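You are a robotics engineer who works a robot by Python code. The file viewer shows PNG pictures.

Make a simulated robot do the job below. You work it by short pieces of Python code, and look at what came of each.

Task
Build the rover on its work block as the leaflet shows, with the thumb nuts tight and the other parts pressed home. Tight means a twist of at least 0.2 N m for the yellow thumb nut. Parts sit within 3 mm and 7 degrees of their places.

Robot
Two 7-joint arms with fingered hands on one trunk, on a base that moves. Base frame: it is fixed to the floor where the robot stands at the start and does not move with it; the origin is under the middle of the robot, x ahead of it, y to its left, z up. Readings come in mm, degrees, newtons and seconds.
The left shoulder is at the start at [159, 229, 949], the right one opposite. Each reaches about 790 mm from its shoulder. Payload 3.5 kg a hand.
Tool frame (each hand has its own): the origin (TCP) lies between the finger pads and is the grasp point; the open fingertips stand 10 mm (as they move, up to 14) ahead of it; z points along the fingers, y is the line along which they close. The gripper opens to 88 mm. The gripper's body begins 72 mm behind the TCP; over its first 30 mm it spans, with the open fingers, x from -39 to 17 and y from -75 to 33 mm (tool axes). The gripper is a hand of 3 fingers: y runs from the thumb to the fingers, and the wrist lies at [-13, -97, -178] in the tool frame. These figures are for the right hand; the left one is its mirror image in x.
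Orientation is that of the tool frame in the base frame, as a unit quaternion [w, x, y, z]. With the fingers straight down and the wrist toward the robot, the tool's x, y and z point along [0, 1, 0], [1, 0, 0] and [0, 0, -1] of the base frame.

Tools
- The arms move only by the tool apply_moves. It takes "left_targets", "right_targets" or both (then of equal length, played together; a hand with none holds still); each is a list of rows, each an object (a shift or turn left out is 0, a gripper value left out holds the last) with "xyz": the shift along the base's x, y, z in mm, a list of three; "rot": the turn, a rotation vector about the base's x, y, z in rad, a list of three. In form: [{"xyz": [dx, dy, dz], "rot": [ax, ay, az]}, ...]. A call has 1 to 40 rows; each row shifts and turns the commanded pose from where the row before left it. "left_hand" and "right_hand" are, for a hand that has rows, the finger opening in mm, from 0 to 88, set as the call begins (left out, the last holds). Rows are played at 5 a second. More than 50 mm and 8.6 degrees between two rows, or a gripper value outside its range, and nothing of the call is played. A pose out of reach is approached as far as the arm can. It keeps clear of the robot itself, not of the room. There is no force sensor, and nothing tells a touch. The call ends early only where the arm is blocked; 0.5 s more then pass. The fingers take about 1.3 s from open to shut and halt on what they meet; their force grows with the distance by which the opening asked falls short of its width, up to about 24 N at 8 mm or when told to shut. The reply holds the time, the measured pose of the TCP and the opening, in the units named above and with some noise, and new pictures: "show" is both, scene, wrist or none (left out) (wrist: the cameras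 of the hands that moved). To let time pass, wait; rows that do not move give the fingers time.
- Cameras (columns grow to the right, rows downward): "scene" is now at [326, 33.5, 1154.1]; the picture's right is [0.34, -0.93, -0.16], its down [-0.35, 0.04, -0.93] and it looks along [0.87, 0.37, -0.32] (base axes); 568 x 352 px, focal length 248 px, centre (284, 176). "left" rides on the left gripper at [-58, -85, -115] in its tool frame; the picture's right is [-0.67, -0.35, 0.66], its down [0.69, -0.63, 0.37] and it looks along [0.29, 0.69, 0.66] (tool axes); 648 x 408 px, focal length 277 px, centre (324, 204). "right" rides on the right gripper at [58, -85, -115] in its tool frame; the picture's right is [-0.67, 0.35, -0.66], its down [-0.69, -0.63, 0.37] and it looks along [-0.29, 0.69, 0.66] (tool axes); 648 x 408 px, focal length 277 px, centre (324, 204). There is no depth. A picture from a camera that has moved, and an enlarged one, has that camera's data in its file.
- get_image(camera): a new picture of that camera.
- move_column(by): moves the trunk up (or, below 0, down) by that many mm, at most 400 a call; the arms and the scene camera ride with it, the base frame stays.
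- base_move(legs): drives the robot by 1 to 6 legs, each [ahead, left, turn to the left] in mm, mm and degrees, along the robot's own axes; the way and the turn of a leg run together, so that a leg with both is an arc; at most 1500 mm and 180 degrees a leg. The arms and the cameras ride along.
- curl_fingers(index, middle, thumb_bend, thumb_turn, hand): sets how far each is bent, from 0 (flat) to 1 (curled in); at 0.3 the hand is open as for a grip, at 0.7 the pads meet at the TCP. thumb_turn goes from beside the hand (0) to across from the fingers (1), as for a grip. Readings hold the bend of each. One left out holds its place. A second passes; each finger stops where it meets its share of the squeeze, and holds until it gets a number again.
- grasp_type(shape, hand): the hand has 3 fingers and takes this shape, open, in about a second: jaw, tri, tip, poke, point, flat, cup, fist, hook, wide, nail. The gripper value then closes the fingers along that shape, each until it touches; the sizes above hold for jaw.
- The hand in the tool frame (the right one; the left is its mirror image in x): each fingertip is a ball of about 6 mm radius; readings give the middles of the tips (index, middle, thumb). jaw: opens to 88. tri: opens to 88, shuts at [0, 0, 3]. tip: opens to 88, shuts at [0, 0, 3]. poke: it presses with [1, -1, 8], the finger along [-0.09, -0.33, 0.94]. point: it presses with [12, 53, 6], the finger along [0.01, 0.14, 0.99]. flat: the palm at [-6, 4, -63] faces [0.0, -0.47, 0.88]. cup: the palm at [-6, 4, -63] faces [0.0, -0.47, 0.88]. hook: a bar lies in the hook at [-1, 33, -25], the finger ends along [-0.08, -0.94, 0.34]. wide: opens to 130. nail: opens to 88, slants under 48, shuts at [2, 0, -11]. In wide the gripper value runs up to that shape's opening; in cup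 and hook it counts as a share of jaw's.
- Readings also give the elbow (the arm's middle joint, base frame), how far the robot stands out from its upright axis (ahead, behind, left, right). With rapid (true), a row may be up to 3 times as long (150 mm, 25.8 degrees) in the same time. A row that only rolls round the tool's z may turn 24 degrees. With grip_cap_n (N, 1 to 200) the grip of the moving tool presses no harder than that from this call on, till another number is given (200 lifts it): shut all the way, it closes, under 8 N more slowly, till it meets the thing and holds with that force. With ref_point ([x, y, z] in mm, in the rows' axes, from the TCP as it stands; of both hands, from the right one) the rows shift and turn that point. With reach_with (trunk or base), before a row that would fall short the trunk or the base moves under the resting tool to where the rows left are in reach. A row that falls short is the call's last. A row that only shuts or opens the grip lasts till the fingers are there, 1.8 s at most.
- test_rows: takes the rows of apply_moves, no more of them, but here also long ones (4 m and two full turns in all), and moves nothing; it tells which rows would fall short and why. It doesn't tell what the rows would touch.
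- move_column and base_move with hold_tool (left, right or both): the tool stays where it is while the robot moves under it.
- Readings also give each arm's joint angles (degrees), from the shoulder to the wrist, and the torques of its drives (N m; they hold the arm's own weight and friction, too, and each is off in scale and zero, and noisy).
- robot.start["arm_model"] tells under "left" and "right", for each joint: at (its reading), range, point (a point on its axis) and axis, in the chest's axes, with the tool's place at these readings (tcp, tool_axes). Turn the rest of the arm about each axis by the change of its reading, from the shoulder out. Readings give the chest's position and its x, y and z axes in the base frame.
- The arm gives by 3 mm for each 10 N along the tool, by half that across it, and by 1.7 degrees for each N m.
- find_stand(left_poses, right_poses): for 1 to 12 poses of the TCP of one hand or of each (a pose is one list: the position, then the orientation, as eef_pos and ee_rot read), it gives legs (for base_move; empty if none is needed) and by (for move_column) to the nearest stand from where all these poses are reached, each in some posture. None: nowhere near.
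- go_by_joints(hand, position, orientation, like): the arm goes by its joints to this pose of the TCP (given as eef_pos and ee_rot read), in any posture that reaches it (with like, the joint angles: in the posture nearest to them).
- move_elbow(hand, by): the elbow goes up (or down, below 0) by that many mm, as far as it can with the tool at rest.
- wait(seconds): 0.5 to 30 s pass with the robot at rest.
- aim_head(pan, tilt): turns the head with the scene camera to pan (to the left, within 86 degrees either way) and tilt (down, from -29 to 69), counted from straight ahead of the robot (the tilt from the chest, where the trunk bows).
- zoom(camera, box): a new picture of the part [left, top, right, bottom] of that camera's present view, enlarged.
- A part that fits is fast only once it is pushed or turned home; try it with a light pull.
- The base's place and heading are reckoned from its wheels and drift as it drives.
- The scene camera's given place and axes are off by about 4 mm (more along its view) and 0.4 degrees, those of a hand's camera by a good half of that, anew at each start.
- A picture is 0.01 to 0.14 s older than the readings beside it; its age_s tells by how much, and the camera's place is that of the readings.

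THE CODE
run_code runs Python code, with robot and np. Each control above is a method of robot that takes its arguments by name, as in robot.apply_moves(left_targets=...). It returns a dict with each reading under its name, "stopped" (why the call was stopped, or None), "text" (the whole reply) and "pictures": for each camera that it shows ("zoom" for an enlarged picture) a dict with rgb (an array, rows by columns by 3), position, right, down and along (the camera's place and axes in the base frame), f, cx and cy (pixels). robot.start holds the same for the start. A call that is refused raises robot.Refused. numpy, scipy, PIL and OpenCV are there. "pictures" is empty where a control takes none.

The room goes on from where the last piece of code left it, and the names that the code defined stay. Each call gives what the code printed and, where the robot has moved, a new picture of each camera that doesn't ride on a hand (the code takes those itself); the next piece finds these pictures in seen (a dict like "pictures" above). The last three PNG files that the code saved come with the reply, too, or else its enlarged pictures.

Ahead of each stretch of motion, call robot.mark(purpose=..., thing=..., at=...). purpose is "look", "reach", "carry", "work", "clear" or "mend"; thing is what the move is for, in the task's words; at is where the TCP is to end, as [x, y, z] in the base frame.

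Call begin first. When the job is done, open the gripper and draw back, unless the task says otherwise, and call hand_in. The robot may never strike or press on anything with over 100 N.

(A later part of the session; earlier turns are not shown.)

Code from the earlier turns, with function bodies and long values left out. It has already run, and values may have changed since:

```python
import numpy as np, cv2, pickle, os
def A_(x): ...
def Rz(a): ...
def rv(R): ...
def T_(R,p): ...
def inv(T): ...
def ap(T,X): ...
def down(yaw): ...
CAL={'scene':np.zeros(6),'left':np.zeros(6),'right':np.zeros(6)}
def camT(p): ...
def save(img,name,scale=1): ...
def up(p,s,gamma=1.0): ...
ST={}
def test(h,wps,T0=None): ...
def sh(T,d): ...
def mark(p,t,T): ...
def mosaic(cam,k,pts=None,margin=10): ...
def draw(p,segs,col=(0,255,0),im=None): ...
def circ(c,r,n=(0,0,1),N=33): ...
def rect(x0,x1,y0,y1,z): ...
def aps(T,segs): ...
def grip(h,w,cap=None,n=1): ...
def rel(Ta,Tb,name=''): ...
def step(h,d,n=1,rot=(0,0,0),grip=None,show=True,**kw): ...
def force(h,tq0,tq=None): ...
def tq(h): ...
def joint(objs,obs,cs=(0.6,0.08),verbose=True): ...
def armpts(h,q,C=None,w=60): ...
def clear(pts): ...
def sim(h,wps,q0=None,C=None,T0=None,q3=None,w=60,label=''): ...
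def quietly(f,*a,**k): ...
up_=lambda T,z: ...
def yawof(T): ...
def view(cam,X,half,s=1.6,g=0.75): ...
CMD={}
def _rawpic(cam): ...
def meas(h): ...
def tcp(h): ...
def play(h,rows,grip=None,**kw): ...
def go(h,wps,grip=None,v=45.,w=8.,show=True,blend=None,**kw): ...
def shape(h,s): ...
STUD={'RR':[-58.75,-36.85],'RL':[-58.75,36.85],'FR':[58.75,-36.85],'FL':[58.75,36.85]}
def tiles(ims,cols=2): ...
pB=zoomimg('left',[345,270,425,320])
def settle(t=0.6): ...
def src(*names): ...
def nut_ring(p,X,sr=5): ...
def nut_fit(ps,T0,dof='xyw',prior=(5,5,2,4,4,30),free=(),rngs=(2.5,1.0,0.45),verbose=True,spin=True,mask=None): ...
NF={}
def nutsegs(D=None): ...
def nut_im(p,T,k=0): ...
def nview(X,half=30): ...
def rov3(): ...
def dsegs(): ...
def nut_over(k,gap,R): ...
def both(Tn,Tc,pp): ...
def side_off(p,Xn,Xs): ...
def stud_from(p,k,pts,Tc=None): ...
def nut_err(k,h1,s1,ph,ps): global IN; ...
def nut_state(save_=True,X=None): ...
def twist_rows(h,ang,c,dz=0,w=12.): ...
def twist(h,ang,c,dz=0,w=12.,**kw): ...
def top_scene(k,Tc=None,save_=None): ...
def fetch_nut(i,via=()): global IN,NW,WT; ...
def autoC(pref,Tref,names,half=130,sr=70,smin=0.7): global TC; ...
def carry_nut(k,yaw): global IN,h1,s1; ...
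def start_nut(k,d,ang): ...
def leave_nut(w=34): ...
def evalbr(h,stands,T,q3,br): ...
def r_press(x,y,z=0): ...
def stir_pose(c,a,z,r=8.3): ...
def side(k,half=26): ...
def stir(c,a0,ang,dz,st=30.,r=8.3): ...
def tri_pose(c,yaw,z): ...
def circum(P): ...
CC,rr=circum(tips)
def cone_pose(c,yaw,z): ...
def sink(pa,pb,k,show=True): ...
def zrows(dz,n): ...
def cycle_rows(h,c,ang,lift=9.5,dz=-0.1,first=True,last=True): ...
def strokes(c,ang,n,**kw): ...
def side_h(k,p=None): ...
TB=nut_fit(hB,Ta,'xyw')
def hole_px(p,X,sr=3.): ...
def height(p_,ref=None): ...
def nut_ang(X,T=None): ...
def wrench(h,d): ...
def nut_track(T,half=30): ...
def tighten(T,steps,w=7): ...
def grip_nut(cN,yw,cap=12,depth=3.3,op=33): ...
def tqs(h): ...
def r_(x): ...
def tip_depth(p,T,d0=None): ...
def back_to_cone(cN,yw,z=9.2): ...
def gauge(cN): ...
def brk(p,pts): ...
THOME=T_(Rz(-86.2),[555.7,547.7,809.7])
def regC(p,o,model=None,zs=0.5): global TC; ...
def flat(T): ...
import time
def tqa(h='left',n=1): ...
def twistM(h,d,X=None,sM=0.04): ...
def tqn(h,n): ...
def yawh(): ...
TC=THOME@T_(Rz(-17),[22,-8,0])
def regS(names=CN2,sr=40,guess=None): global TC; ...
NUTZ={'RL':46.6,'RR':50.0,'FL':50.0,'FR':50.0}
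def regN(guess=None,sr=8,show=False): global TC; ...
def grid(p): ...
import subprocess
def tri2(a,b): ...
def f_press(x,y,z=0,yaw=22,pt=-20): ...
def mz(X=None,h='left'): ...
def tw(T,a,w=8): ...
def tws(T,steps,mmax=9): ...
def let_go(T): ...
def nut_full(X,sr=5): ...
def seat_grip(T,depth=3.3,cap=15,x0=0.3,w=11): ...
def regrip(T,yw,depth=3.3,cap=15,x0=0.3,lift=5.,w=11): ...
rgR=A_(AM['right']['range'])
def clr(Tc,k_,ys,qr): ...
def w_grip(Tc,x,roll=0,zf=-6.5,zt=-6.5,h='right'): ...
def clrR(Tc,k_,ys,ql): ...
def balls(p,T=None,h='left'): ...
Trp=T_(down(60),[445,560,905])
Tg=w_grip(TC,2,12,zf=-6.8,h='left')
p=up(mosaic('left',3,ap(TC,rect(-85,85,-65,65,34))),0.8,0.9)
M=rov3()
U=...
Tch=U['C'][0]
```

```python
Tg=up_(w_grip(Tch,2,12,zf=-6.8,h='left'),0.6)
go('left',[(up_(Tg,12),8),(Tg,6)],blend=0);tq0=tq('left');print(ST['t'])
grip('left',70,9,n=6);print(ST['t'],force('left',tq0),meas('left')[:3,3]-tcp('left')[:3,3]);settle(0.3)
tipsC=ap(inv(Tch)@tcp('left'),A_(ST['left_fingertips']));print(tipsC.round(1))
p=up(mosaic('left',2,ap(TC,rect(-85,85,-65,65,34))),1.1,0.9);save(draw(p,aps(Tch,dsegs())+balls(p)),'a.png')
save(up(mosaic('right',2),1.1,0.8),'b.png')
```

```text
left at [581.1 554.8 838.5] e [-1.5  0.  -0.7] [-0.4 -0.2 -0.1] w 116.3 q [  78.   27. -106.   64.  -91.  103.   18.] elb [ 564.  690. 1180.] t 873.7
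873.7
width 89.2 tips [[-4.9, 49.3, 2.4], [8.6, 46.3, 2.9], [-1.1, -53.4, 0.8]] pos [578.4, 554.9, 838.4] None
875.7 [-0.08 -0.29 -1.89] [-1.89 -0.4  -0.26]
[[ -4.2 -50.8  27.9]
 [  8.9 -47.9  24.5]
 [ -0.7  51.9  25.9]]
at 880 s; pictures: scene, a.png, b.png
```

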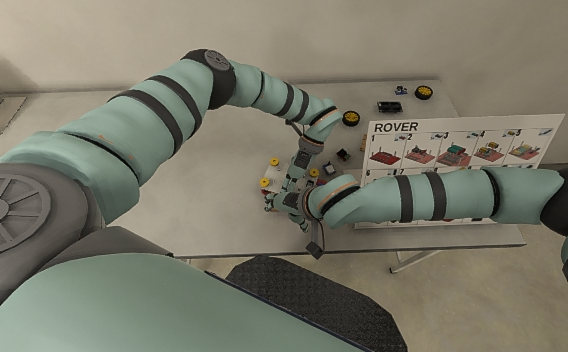

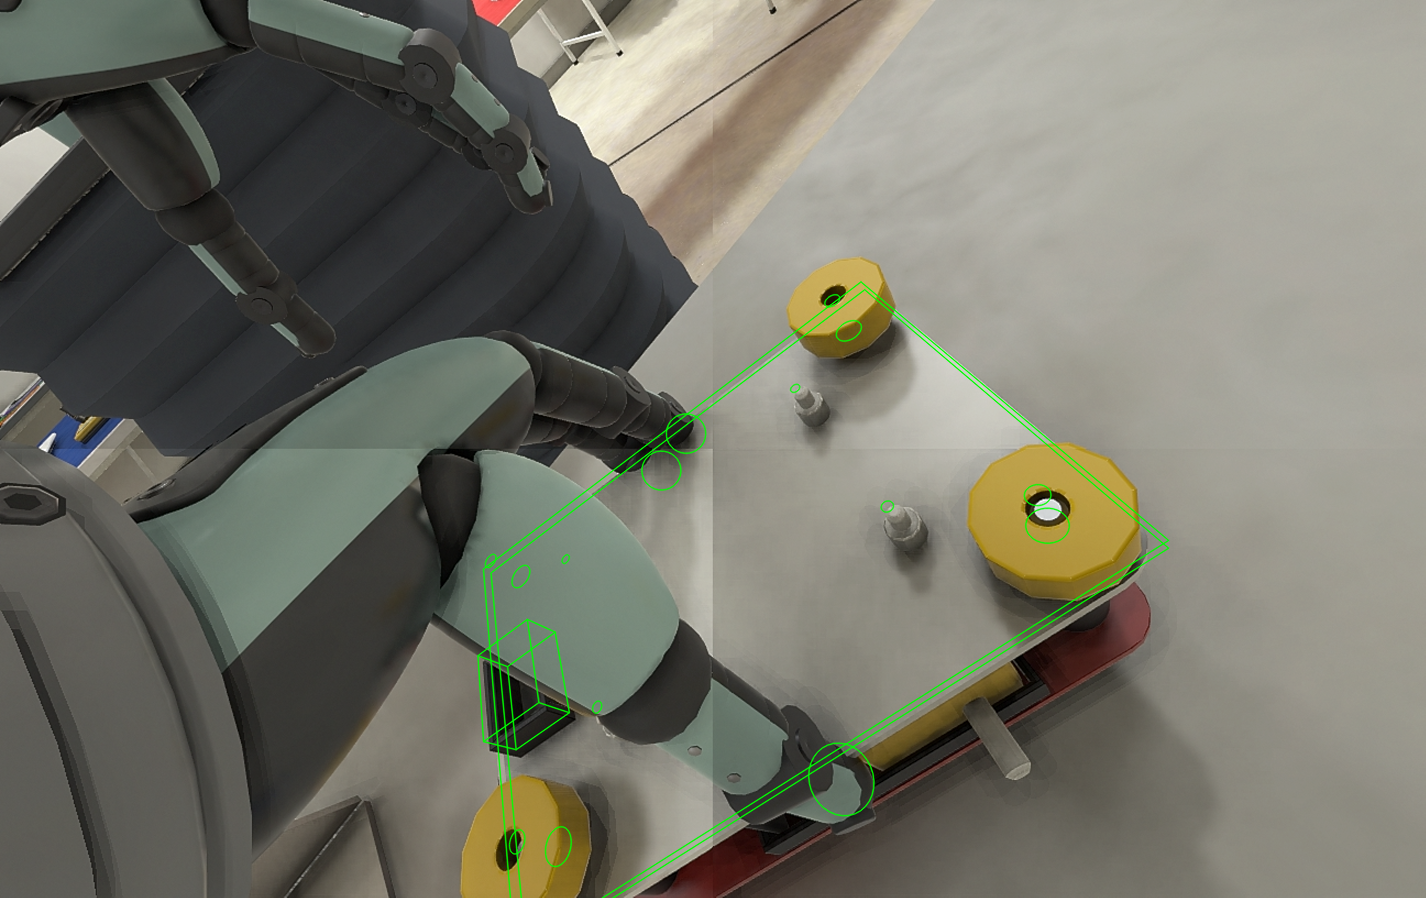

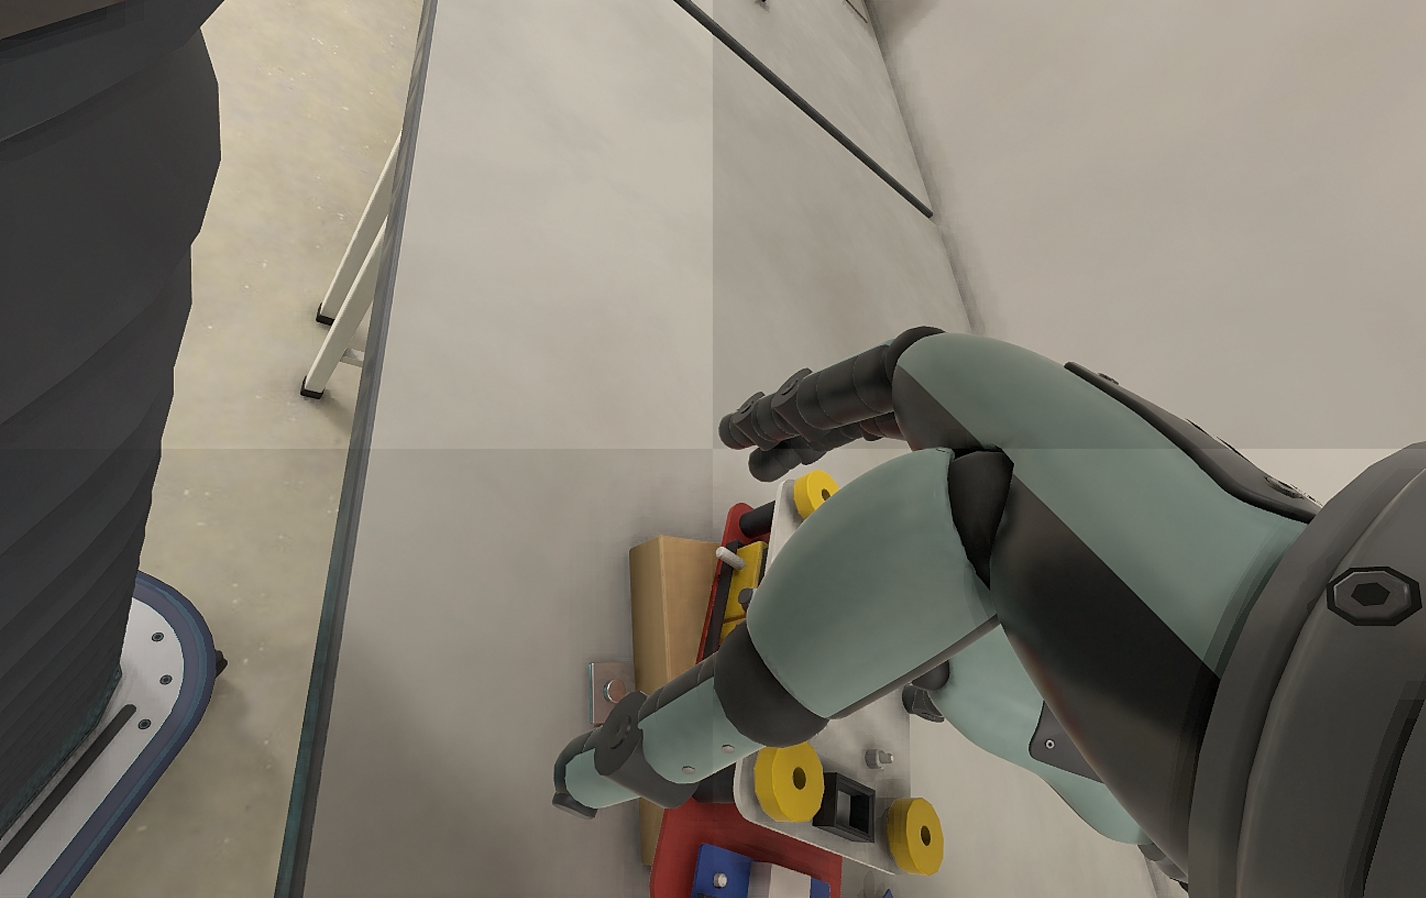

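```python
U=joint({'C':dict(m=M,T=Tch,dof='xyzw',prior=[5,5,1,1,1,3])},[(p,{'C':{'dprR':(802,393),'dprL':(897,513),'srL':(1047,509),'nFL':(511,849),'nRR':(833,296)}})],cs=(.01,.01));Tch=U['C'][0]
INW=inv(tcp('left'))@Tch
Th_=sh(THOME,[2.0,-0.8,Tch[2,3]-THOME[2,3]]);Te=Th_@inv(T_(Rz(yawof(Tch)),Tch[:3,3]))@tcp('left');mark('mend','chassis',Te);test('left',[Te])
go('left',[Te],v=5,w=3,blend=0);settle();print(ST['left_fingertips'])
p=up(mosaic('left',2,ap(THOME,rect(-85,85,-65,65,34))),1.1,0.9);Tch=tcp('left')@INW
blk=[A_(rect(-64.7,62,-42.4,42.4,z)) for z in (-0.3,-31)]
save(draw(p,aps(Tch,dsegs())+aps(Th_,blk)),'a.png')
pr=up(mosaic('right',2),1.1,0.8);save(draw(pr,aps(THOME,dsegs()+blk)),'b.png')
```

```text
C [584.54 555.09 809.26] [  -0.01   -0.03 -107.49] sd [0.17 0.22 0.33 0.21] 
 rms 0.44 [('l0.srL', 0.8), ('l0.dprR', 0.36), ('l0.dprL', 0.36)] cam dev [0.]
every row is in reach
left fingertips at the last pose, as now bent (base frame): [[504.0, 547.0, 838.0], [509.0, 534.0, 833.0], [607.0, 550.0, 837.0]]
left at [554.6 545.4 838.5] e [-0.2  0.1 -0.7] [ 0.   0.2 -0.1] w 90.6 q [ 73.  32. -99.  70. -86.  94.  40.] elb [ 567.  725. 1168.] t 883.0
[[-5.5, 50.0, 2.0], [8.6, 46.3, 2.9], [0.2, -51.8, -0.3]]
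at 888 s; pictures: scene, a.png, b.png
```

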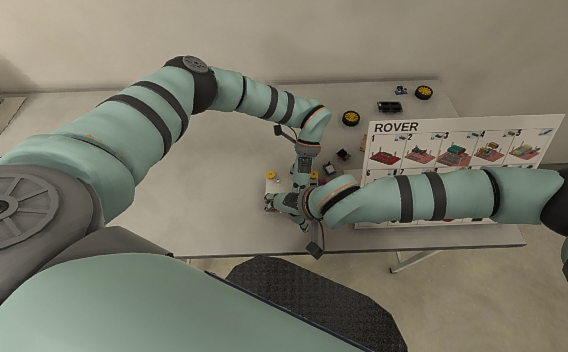

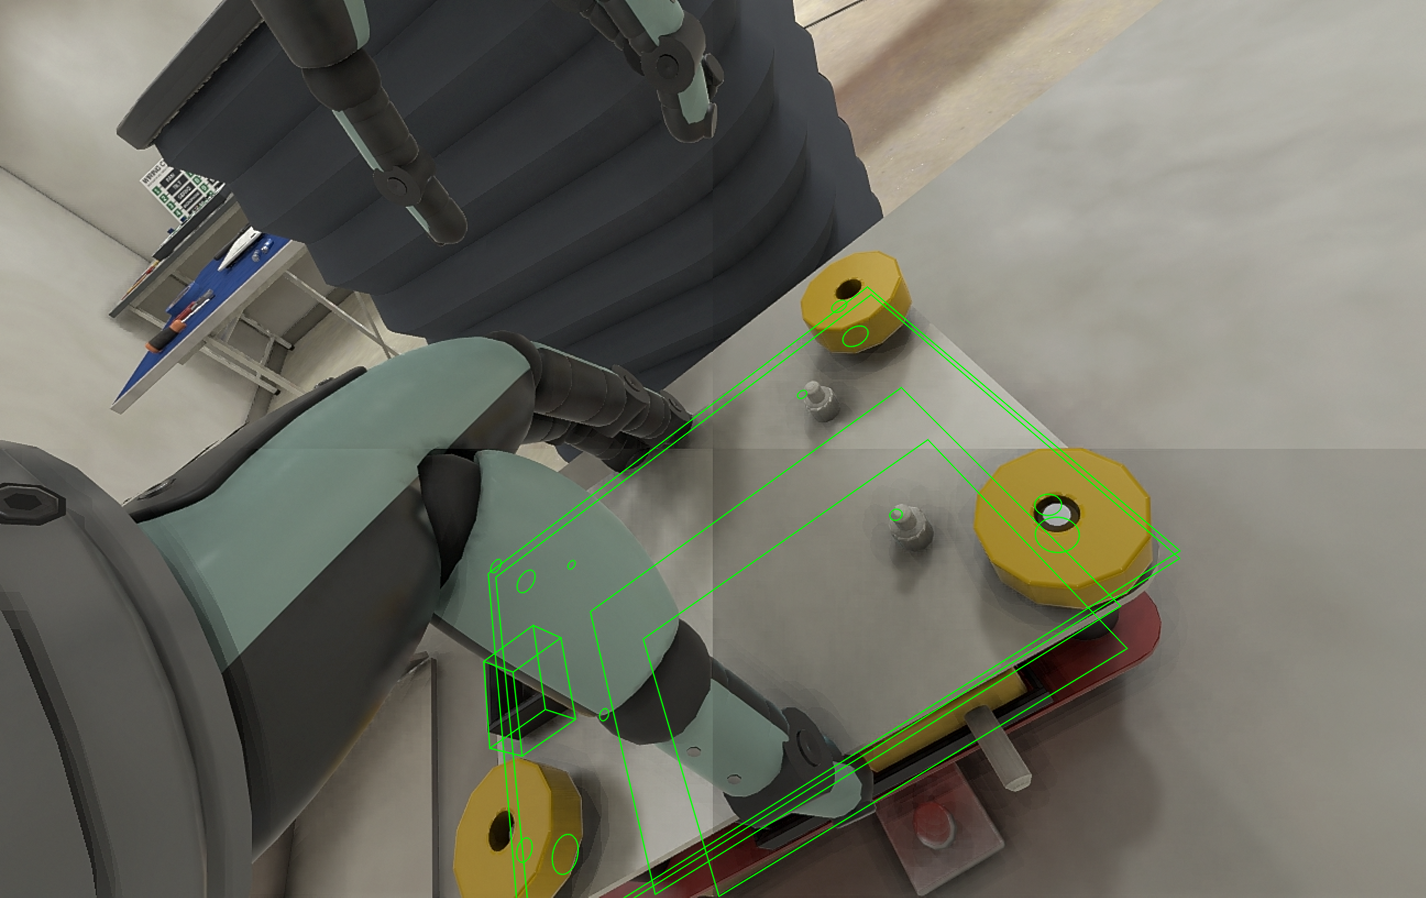

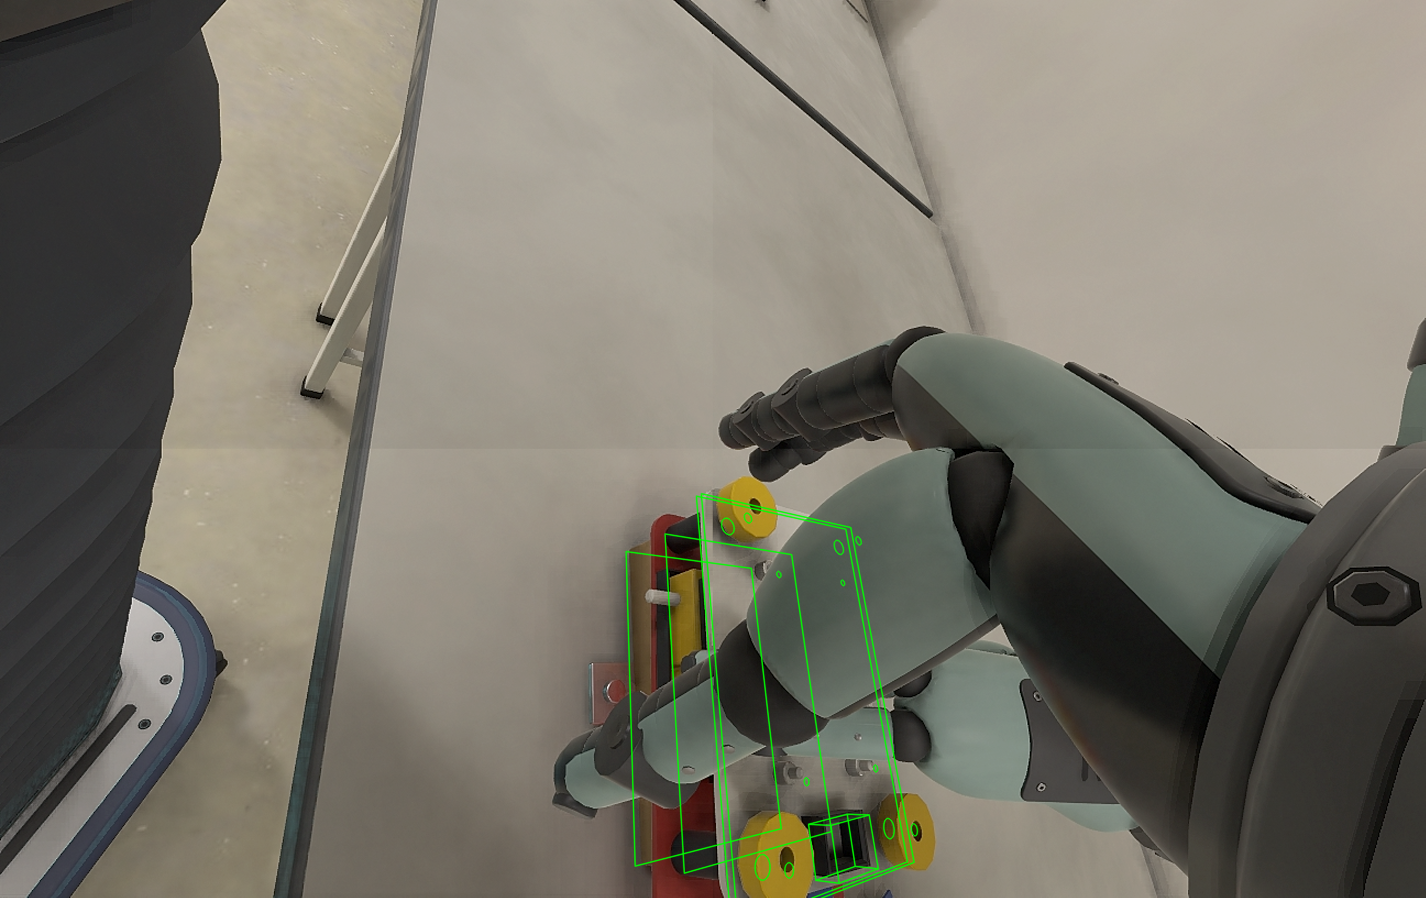

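```python
def diffs(dt=2.0):
    a={c:_rawpic(c) for c in ('scene','left','right')};time.sleep(dt);b={c:_rawpic(c) for c in ('scene','left','right')};o=[]
    for c in a:
        d=cv2.GaussianBlur(a[c]['rgb'].astype('float32').mean(2)-b[c]['rgb'].astype('float32').mean(2),(0,0),1.0);o.append(np.clip(128+8*d,0,255).astype('uint8')[...,None].repeat(3,2))
    return tiles(o,2)
save(diffs(),'a.png');print(ST['t'])
```

```text
883.0
at 893 s; pictures: a.png
```

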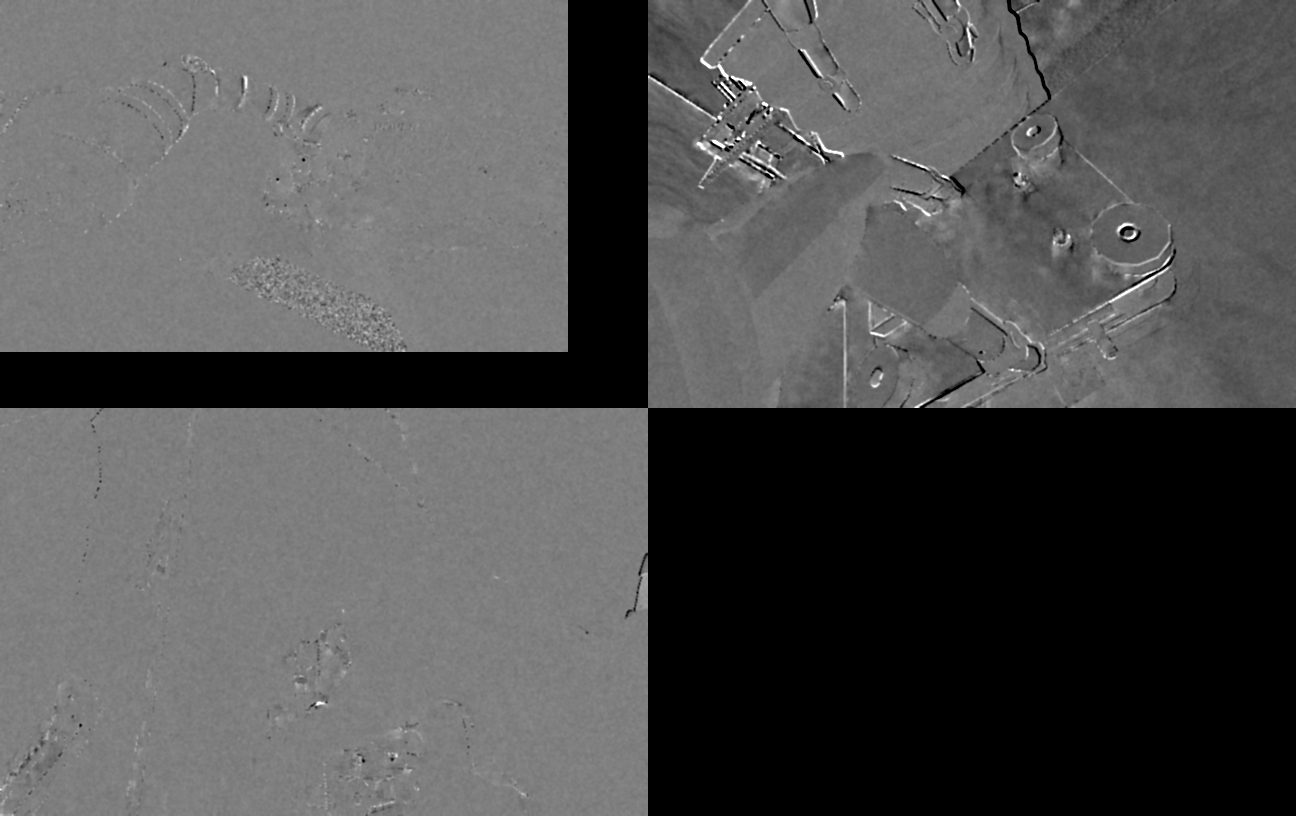

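```python
def fitW(p,o,T0):
    U=joint({'C':dict(m=M,T=T0,dof='xyzw',prior=[5,5,1,1,1,3])},[(p,{'C':o})],cs=(.01,.01));return U['C'][0]
Tch=fitW(p,{'dprR':(812,387),'dprL':(904,513),'srL':(1056,514),'nFL':(501,830),'nRR':(848,289)},Tch);INW=inv(tcp('left'))@Tch;rel(Th_,Tch)
REFL=(p,Tch.copy())
H='right'
def room(k_,ys,Tc=None,ql=None,z=46):
    Tc=Tch if Tc is None else Tc;ql=A_(ST['left_joint angles']) if ql is None else ql
    P=ap(Tc,STUD[k_]+[z]);q1=quietly(sim,'right',[T_(down(40),P)],w=5);L=armpts('left',ql,w=100)[0];out=[]
    for yw in ys:
        qq=quietly(sim,'right',[T_(down(yw),P)],q0=q1,w=5);mg=np.minimum(qq-rgR[:,0],rgR[:,1]-qq)
        R_=armpts('right',qq,w=30)[0];dd=min((np.linalg.norm(a-b)-ra-rb,i,j) for i,(a,ra) in enumerate(L) for j,(b,rb) in enumerate(R_));out.append('%d: m%.0f(j%d) r%.0f(%d,%d) l%.0f'%(yw,mg.min(),mg.argmin()+1,*dd,clear(R_)[0]))
    print(k_,out)
room('RR',(95,85,75,60,30,0,-20,-35,-50))
print(subprocess.run("grep -h -A9 '^def handpts(' lib*.py | cut -c1-400",shell=True,capture_output=True,text=True).stdout)
P=ap(Tch,STUD['RR']+[52]);t=test('right',[T_(down(75),P+A_([0,0,30])),T_(down(75),P),T_(down(20),P),T_(down(-35),P)])
```

```text
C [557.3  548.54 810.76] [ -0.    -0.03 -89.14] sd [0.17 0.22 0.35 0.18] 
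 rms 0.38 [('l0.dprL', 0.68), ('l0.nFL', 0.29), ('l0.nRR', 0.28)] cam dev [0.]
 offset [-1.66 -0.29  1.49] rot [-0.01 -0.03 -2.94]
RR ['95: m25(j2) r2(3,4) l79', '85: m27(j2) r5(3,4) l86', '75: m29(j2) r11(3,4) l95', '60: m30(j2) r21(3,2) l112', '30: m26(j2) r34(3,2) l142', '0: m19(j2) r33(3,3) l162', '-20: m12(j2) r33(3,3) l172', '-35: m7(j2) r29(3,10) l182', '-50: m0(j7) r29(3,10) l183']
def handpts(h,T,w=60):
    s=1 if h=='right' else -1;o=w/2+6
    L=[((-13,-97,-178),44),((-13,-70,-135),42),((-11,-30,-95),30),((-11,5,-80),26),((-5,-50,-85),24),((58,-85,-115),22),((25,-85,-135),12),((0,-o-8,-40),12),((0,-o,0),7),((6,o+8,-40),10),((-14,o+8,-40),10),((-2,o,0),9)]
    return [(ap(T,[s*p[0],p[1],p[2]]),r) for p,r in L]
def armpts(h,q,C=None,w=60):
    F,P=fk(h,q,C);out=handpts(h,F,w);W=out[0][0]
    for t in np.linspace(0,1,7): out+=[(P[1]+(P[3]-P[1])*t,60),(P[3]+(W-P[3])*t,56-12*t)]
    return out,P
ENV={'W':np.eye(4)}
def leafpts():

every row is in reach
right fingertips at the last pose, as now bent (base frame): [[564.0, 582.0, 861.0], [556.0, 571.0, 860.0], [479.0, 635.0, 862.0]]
at 895 s; pictures: scene
```

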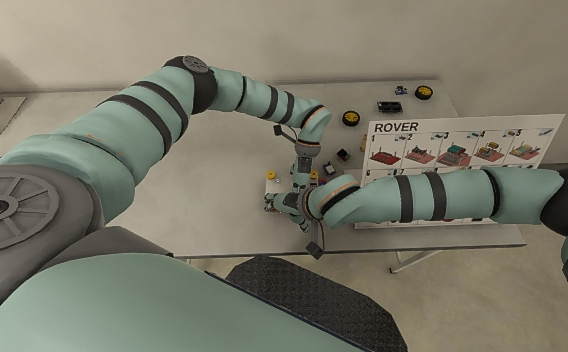

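```python
code23='''
def hs(): return 1 if H=='right' else -1
def yawh(): 
    y=yawof(tcp(H))-90
    return (y+180)%360-180 if H=='right' else (y+330)%360-330
def CCh(): return A_([-abs(CC[0])*hs(),CC[1],CC[2]])
def cone_pose(c,yaw,z): 
    R=down(yaw);return T_(R,A_([c[0],c[1],c[2]+z])-R@CCh())
def nut_full(X,sr=5):
    p=view(H,X,30,g=0.9);c0,s_=nut_ring(p,X,sr);T=nut_fit(p,T_(np.eye(3),c0),'xyw',verbose=False);T=nut_fit(p,T,'xyzw',prior=(5,5,2.5,4,4,30),verbose=False)
    if NF['score']<22: save(nut_im(p,T),'a.png');raise RuntimeError('nut not seen %d'%NF['score'])
    return T,p
def nut_track(T,half=30):
    p=view(H,T[:3,3],half,g=0.9);c0,s_=nut_ring(p,T[:3,3],3);Tn=nut_fit(p,T_(np.eye(3),c0),'xyw',verbose=False);return Tn,p
def gauge(X,sr=4):
    T,p=nut_full(X,sr);sc=NF['score'];d=tip_depth(p,T)
    print('tip depth %.2f (%.0f) yaw %.1f fit %d off'%(d[0],d[1],yawof(T)%30,sc),(T[:3,3]-ap(tcp(H),CCh())).round(1),'t',ST['t']);return T,p,d[0]
def strokes(c,ang,n,**kw):
    while n>0:
        m=min(n,2);rs=cycle_rows(H,c,ang,**kw);m=1 if len(rs)>20 else m;play(H,rs*m);n-=m
'''
open('lib23.py','w').write(code23);exec(code23);print(CC)
k='RR';cN=ap(Tch,STUD[k]+[49.3]);mark('reach','yellow thumb nut',cone_pose(cN,70,9.5))
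Th=cone_pose(cN,68,17)
go('right',[sh(Th,[-35,4,16]),(up_(Th,6),12),(Th,6)],grip=20,grip_cap_n=200,v=22,blend=0);settle()
T,p,dp=gauge(cN,7);save(draw(p,aps(T,nutsegs())+balls(p,h='right')),'a.png');print(ST['right_fingertips'],T[:3,3]-cN)
```

```text
[0.78 0.84 3.3 ]
right at [518.5 606.3 880.3] e [1.1 0.7 0.1] [-0.1  0.1 -0.1] w 19.8 q [ 84.   8. -99.  84.  78. -33.  24.] elb [ 402.  270. 1188.] t 897.3
tip depth 3.92 (24) yaw 27.0 fit 37 off [ -3.3  -0.1 -19.2] t 897.3
[[5.1, 16.2, 3.4], [-9.4, 16.1, 3.4], [-0.4, -17.3, 2.4]] [-3.32 -0.14 -2.2 ]
at 897 s; pictures: scene, a.png
```

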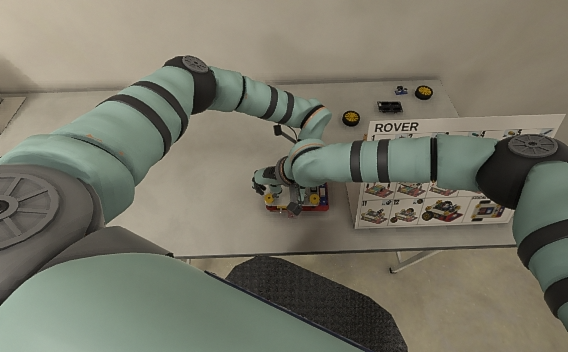

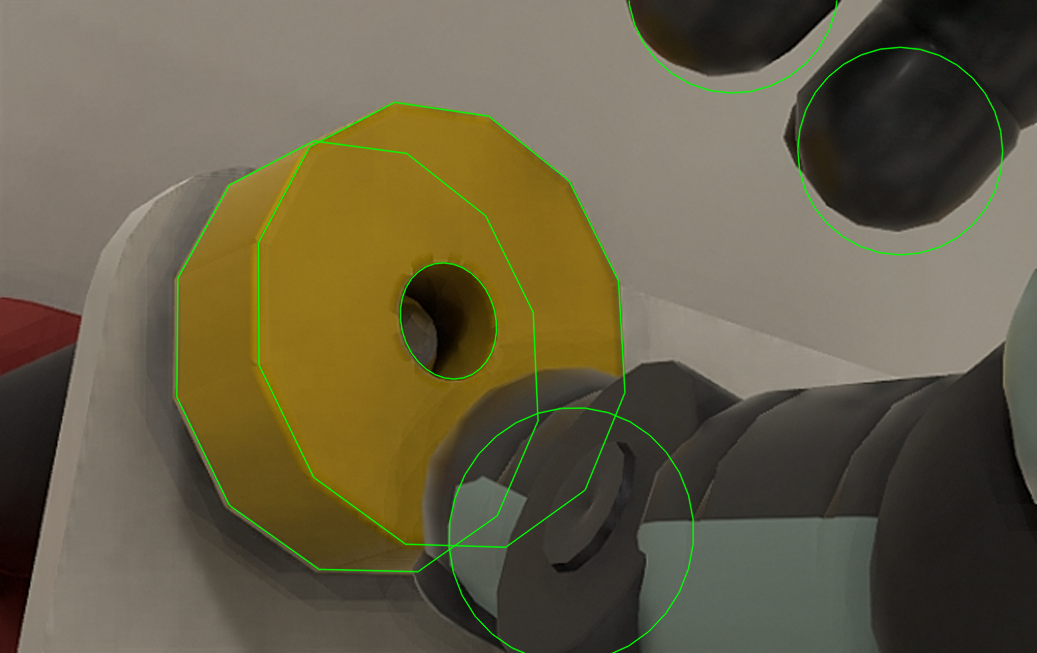

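```python
CAL['right']=CAL['right']+A_([0.3,0.9,0,0,0,0]);CC=A_([1.3,0.2,3.1])
T,p,dp=gauge(cN,7);cN=T[:3,3].copy();mark('work','yellow thumb nut',cone_pose(cN,68,0))
go('right',[(cone_pose(cN,68,8.0),4)],show=False);settle(0.3);TA,pA,dA=gauge(cN);tq0=tq('right')
play('right',cycle_rows('right',cN,106,dz=-0.15,last=False));print(ST['right_fingertips'],force('right',tq0),A_(ST['right_joint angles']).round(0))
play('right',zrows(9.5,2));settle(0.3);TB,pB,dB=gauge(cN);save(tiles([nut_im(pA,TA),nut_im(pB,TB)],1),'a.png');print(TA[:3,3],TB[:3,3],ST['left_fingertips'])
```

```text
tip depth 3.96 (24) yaw 26.9 fit 37 off [ -2.7   0.1 -19.9] t 897.3
tip depth 3.96 (25) yaw 26.6 fit 36 off [ 1.7  0.6 -7.9] t 898.8
!! None ["right hand out of reach, approached as far as the arm can: row 9 (row 9: the arm would meet the robot's body; short by 0.0 mm and 6.0 degrees)"]
Traceback (most recent call last):
  File "code369", line 4, in <module>
    play('right',cycle_rows('right',cN,106,dz=-0.15,last=False));print(ST['right_fingertips'],force('right',tq0),A_(ST['right_joint angles']).round(0))
    ~~~~^^^^^^^^^^^^^^^^^^^^^^^^^^^^^^^^^^^^^^^^^^^^^^^^^^^^^^^^
RuntimeError: move fell short
at 901 s; pictures: scene, 2576_zoom.png, 2580_zoom.png
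```

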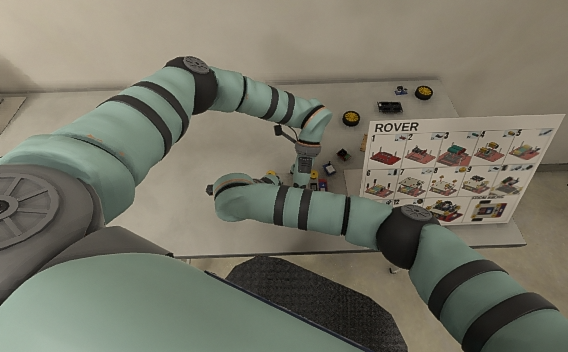

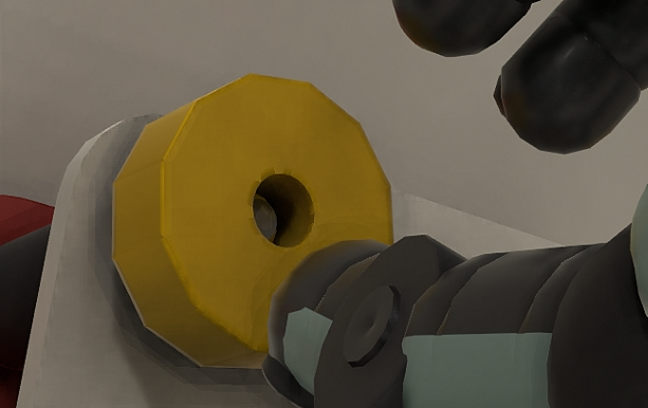

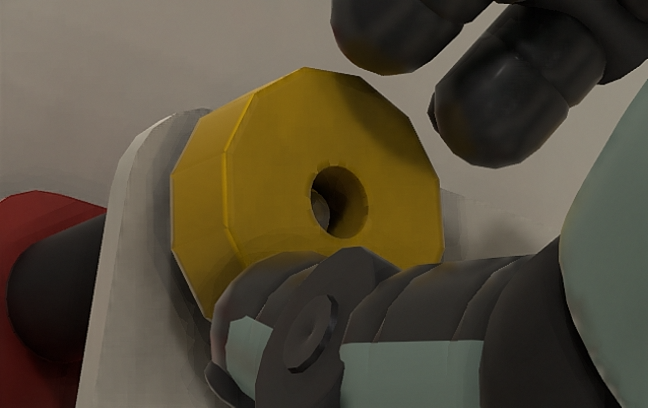

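```python
Tm=tcp('right');print(yawh(),Tm[:3,3],np.degrees(rv(Tm[:3,:3]@down(yawh()).T)).round(2),ST['right_fingertips'],A_(ST['right_joint angles']).round(0))
yw_=yawh();CMD['right']=cone_pose(cN,yw_,8-9.5-0.15);print((Tm[:3,3]-CMD['right'][:3,3]).round(1))
play('right',zrows(9.5,2));settle(0.3);TB,pB,dB=gauge(cN);save(tiles([nut_im(pA,TA),nut_im(pB,TB)],1),'a.png');print(TA[:3,3],TB[:3,3],ST['left_fingertips'],(meas('right')[:3,3]-tcp('right')[:3,3]).round(1))
```

```text
-32.38051046775783 [517.71 608.91 859.78] [ 0.13  0.37 -0.  ] [[5.1, 16.2, 3.4], [-9.4, 16.0, 4.2], [0.8, -16.4, 1.6]] [  62.  -15.  -85.   72.   63. -122.  153.]
[0.1 1.7 1. ]
tip depth 4.32 (36) yaw 28.0 fit 32 off [-0.7 -1.  -8.3] t 902.0
[518.77 606.66 857.46] [516.33 604.98 856.91] [[-4.9, 51.0, 2.1], [8.8, 46.6, 3.0], [-0.4, -52.4, 0.2]] [-0.2  0.6  1.1]
at 902 s; pictures: scene, a.png
```

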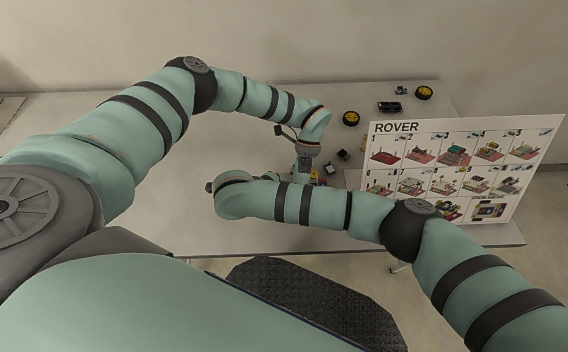

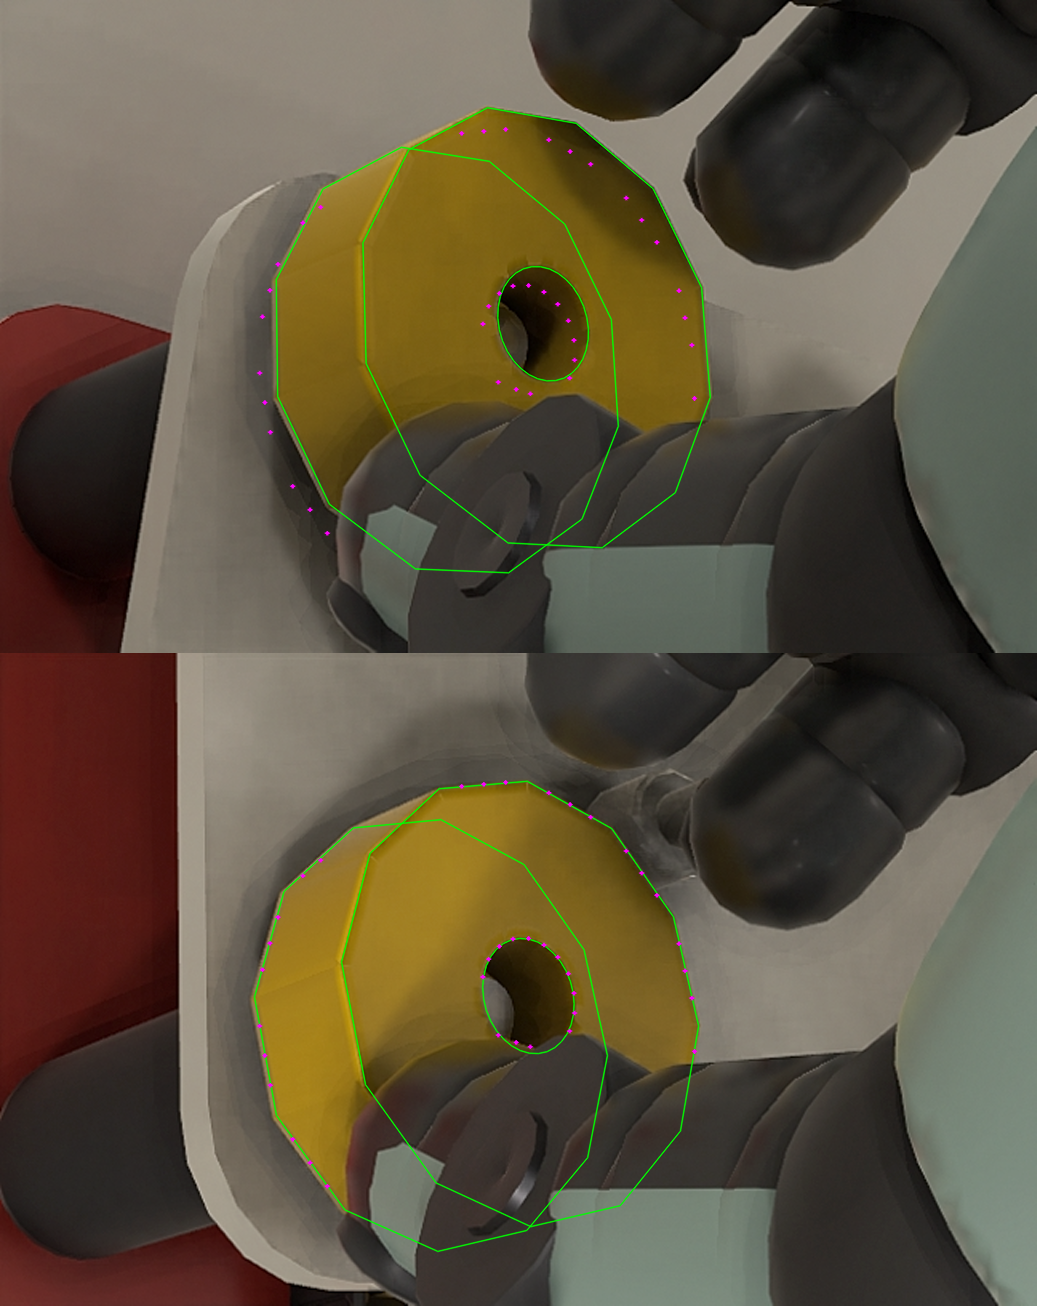

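```python
cT=cN+A_([0.3,-0.1,0]);play('right',twist_rows('right',72-yawh(),cT,0,23.5));settle(0.3);T,p,d0=gauge(cN)
t0=ST['t'];strokes(cT,100,4,dz=-0.16);settle(0.3);T,p,d1=gauge(T[:3,3]);print((ST['t']-t0)/4,ST['left_fingertips'],A_(ST['right_joint angles']).round(0));save(nut_im(p,T),'a.png')
```

```text
tip depth 3.92 (26) yaw 28.2 fit 40 off [-2.4  1.2 -8.5] t 903.7
tip depth 3.60 (30) yaw 20.0 fit 39 off [-1.5  0.9 -7.8] t 917.2
3.375 [[-5.9, 49.9, 1.5], [8.8, 46.6, 3.0], [-0.6, -52.3, -0.1]] [  91.    5. -109.   82.   87.  -21.   15.]
at 917 s; pictures: scene, a.png
```

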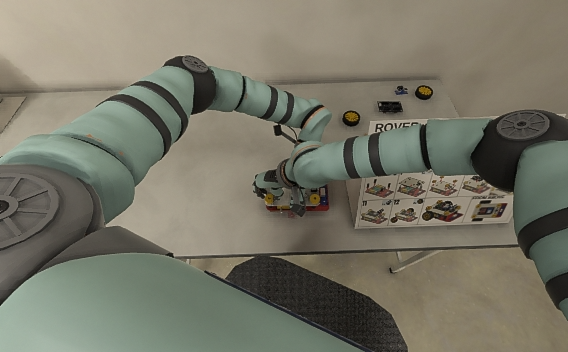

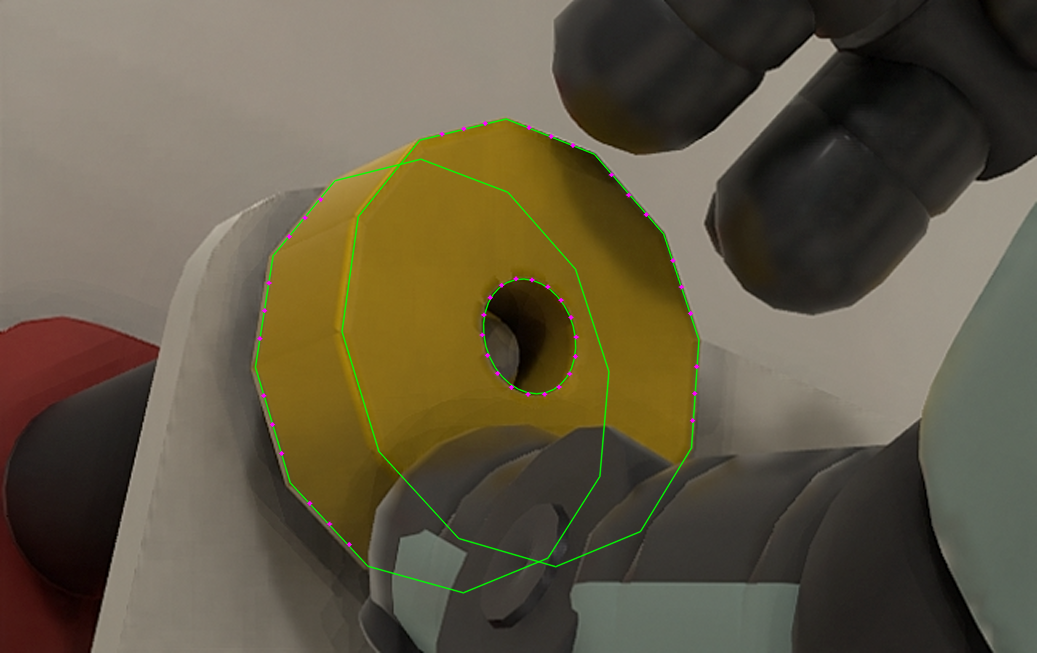

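```python
step('right',[-0.6,0.3,0],1,show=False);cT=cT+A_([-0.6,0.3,0])
strokes(cT,100,4,dz=-0.16,lift=10.6);settle(0.3);T,p,d1=gauge(T[:3,3]);print(ST['left_fingertips'],A_(ST['right_joint angles']).round(0));save(nut_im(p,T),'a.png')
```

```text
tip depth 3.20 (35) yaw 2.6 fit 38 off [-2.6  0.8 -8.3] t 931.3
[[-6.2, 51.0, 2.5], [8.8, 46.6, 3.0], [-0.4, -52.3, 0.5]] [  91.    5. -108.   82.   86.  -21.   15.]
at 931 s; pictures: scene, a.png
```

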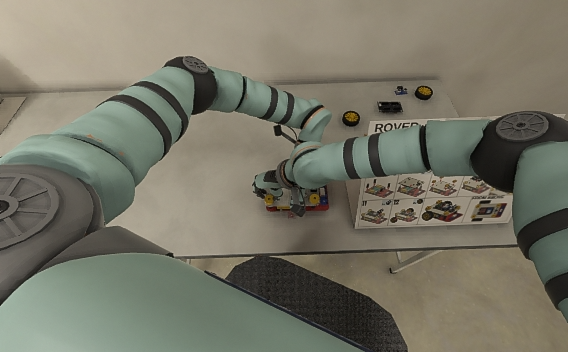

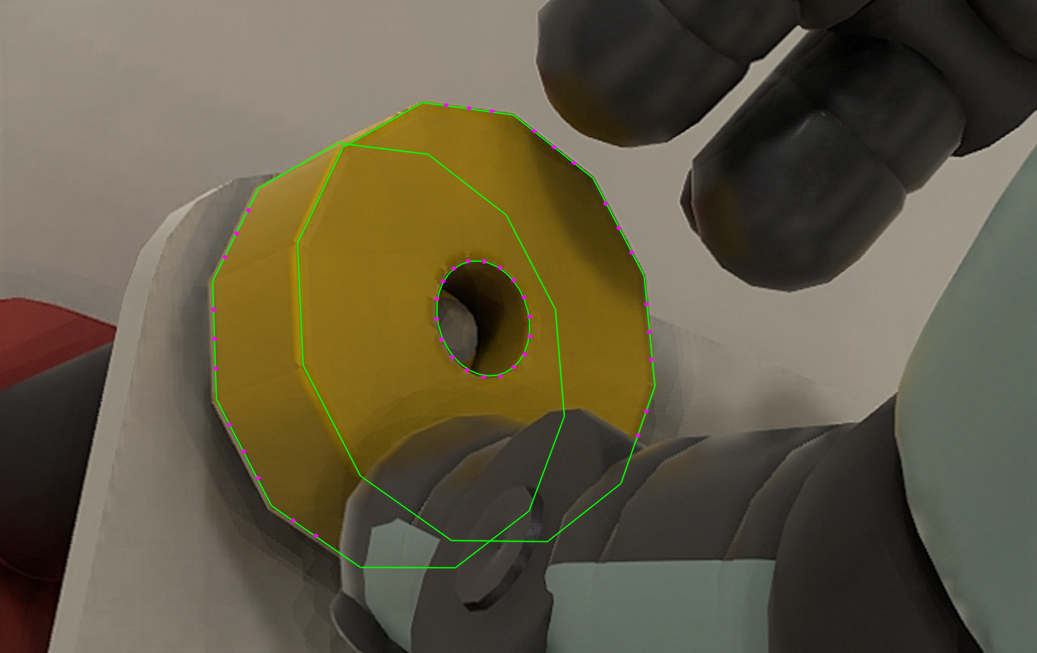

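```python
step('right',[-1.0,0.3,0],1,grip=18,show=False);cT=cT+A_([-1.0,0.3,0]);T,p,_=gauge(T[:3,3]);tq0=tq('right')
play('right',zrows(-10.6,2));settle(0.3);T,p=nut_track(T);print('on',yawof(T)%30,ap(inv(tcp('right')),T[:3,3]).round(1),ST['right_fingertips'],force('right',tq0).round(1));ims=[nut_im(p,T)]
for i in range(4):
    y0=yawof(T);twist('right',-25,cT,-0.04,w=13);settle(0.3);T,p=nut_track(T);print('hand %.0f nut %.1f fit %d'%(yawh(),(y0-yawof(T)+2)%30-2,NF['score']),ap(inv(tcp('right')),T[:3,3]).round(1),ST['right_fingertips'])
ims.append(nut_im(p,T));y0=yawof(T)
play('right',zrows(10.6,2)+twist_rows('right',100,cT,0,23.5));settle(0.3);T,p,d1=gauge(T[:3,3]);print((y0-yawof(T)+15)%30-15);save(tiles(ims,1),'a.png')
```

```text
tip depth 3.20 (35) yaw 2.9 fit 37 off [-1.   0.7 -8.1] t 931.9
on 2.714989420141633 [0.5 1.  0.6] [[4.9, 15.8, 3.7], [-8.7, 15.2, 2.2], [-0.6, -18.6, 3.3]] [-0.2  1.3 -3. ]
hand 47 nut -1.4 fit 34 [0.9 0.2 0.6] [[4.8, 15.7, 4.6], [-8.7, 15.2, 2.2], [0.6, -16.4, 2.9]]
hand 22 nut 23.9 fit 32 [ 2.  -0.4  0.6] [[4.8, 15.7, 4.6], [-8.7, 15.2, 2.2], [-0.8, -16.9, 2.8]]
hand -3 nut 9.5 fit 35 [ 2.2 -2.4  0.5] [[4.8, 15.7, 4.6], [-8.7, 15.2, 2.2], [-1.6, -16.9, 3.4]]
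hand -28 nut 12.7 fit 25 [-1.2 -2.3  0.5] [[6.1, 12.5, 3.2], [-8.5, 12.8, 2.5], [0.0, -17.2, 2.4]]
tip depth 2.88 (41) yaw 16.2 fit 40 off [-2.6  1.9 -8.3] t 941.1
1.914026724499955
at 941 s; pictures: scene, a.png
```

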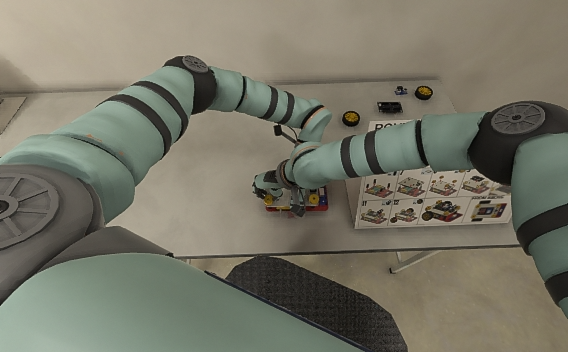

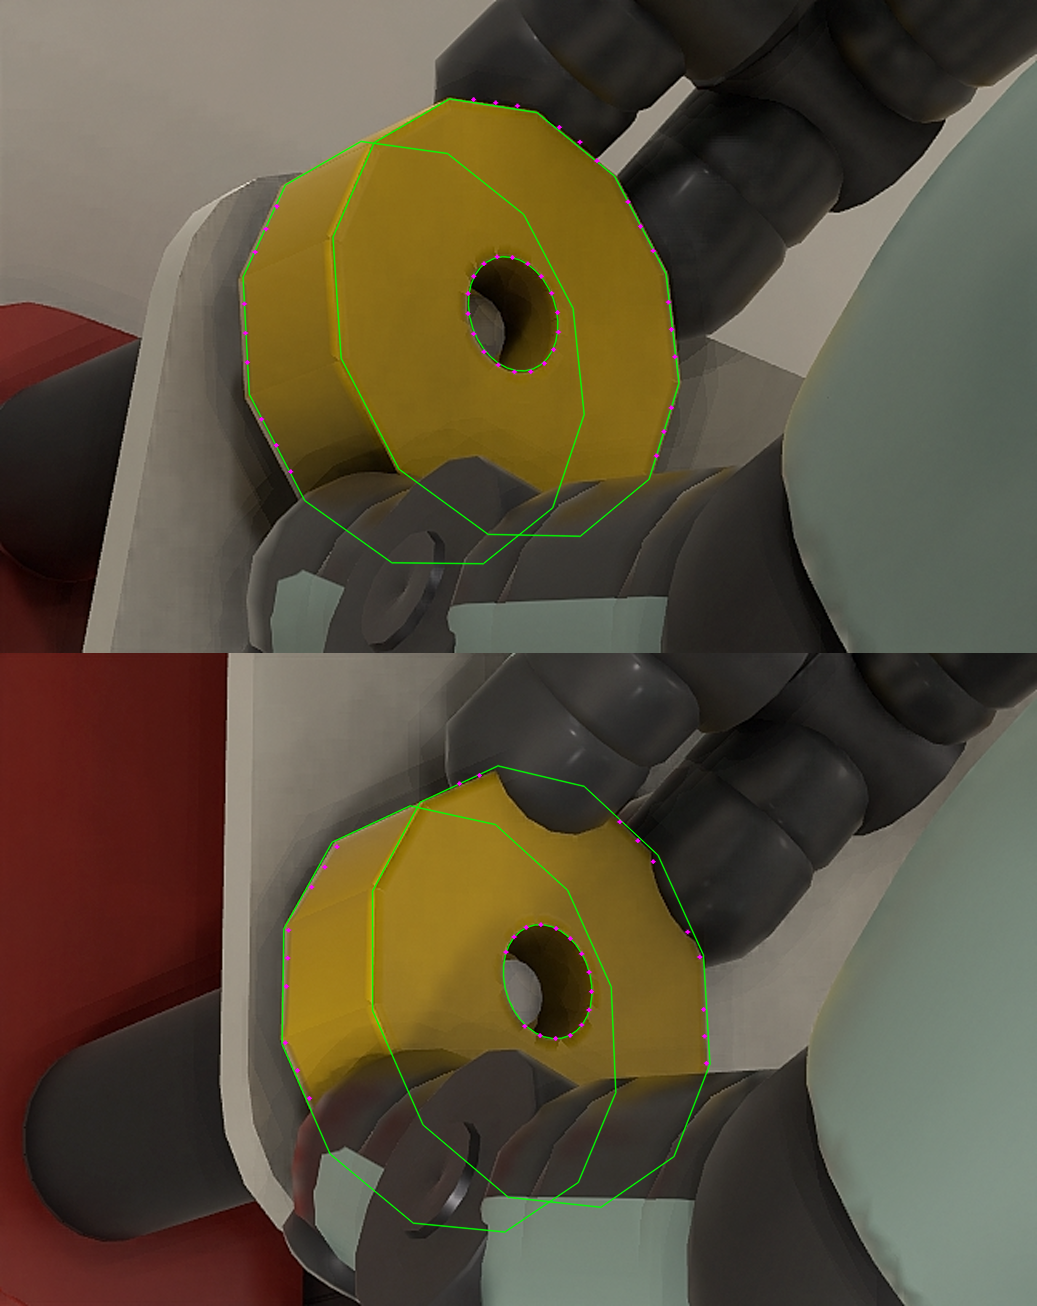

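```python
pl=view('left',T[:3,3]+A_([0,0,5]),32,g=0.75);Tl=tcp('left')@INW;Xl=ap(Tl,STUD['RR']+[49.1])
c0,s_=nut_ring(pl,Xl,6);Tn=nut_fit(pl,T_(np.eye(3),c0),'xyzuvw',prior=(5,5,2,3,3,30));print(Tn[:3,3]-T[:3,3],Tn[:3,3]-Xl)
off=Tn[:3,3]-T[:3,3];save(draw(pl,aps(Tn,nutsegs())+balls(pl,sh(tcp('right'),off),'right')),'a.png');print(ST['right_fingertips'],ST['right_gripper_width'])
save(draw(p,aps(T,nutsegs())+balls(p,h='right')),'b.png')
```

```text
nut [514.54 608.14 858.82] tilt [0.2 0.2] yaw 18.4 {} fit 36/43
[ 1.4  -0.01  3.42] [-5.04  1.38 -1.01]
[[5.0, 15.1, 2.7], [-9.1, 14.7, 2.9], [-0.2, -15.9, 2.8]] 18.2
at 941 s; pictures: a.png, b.png
```

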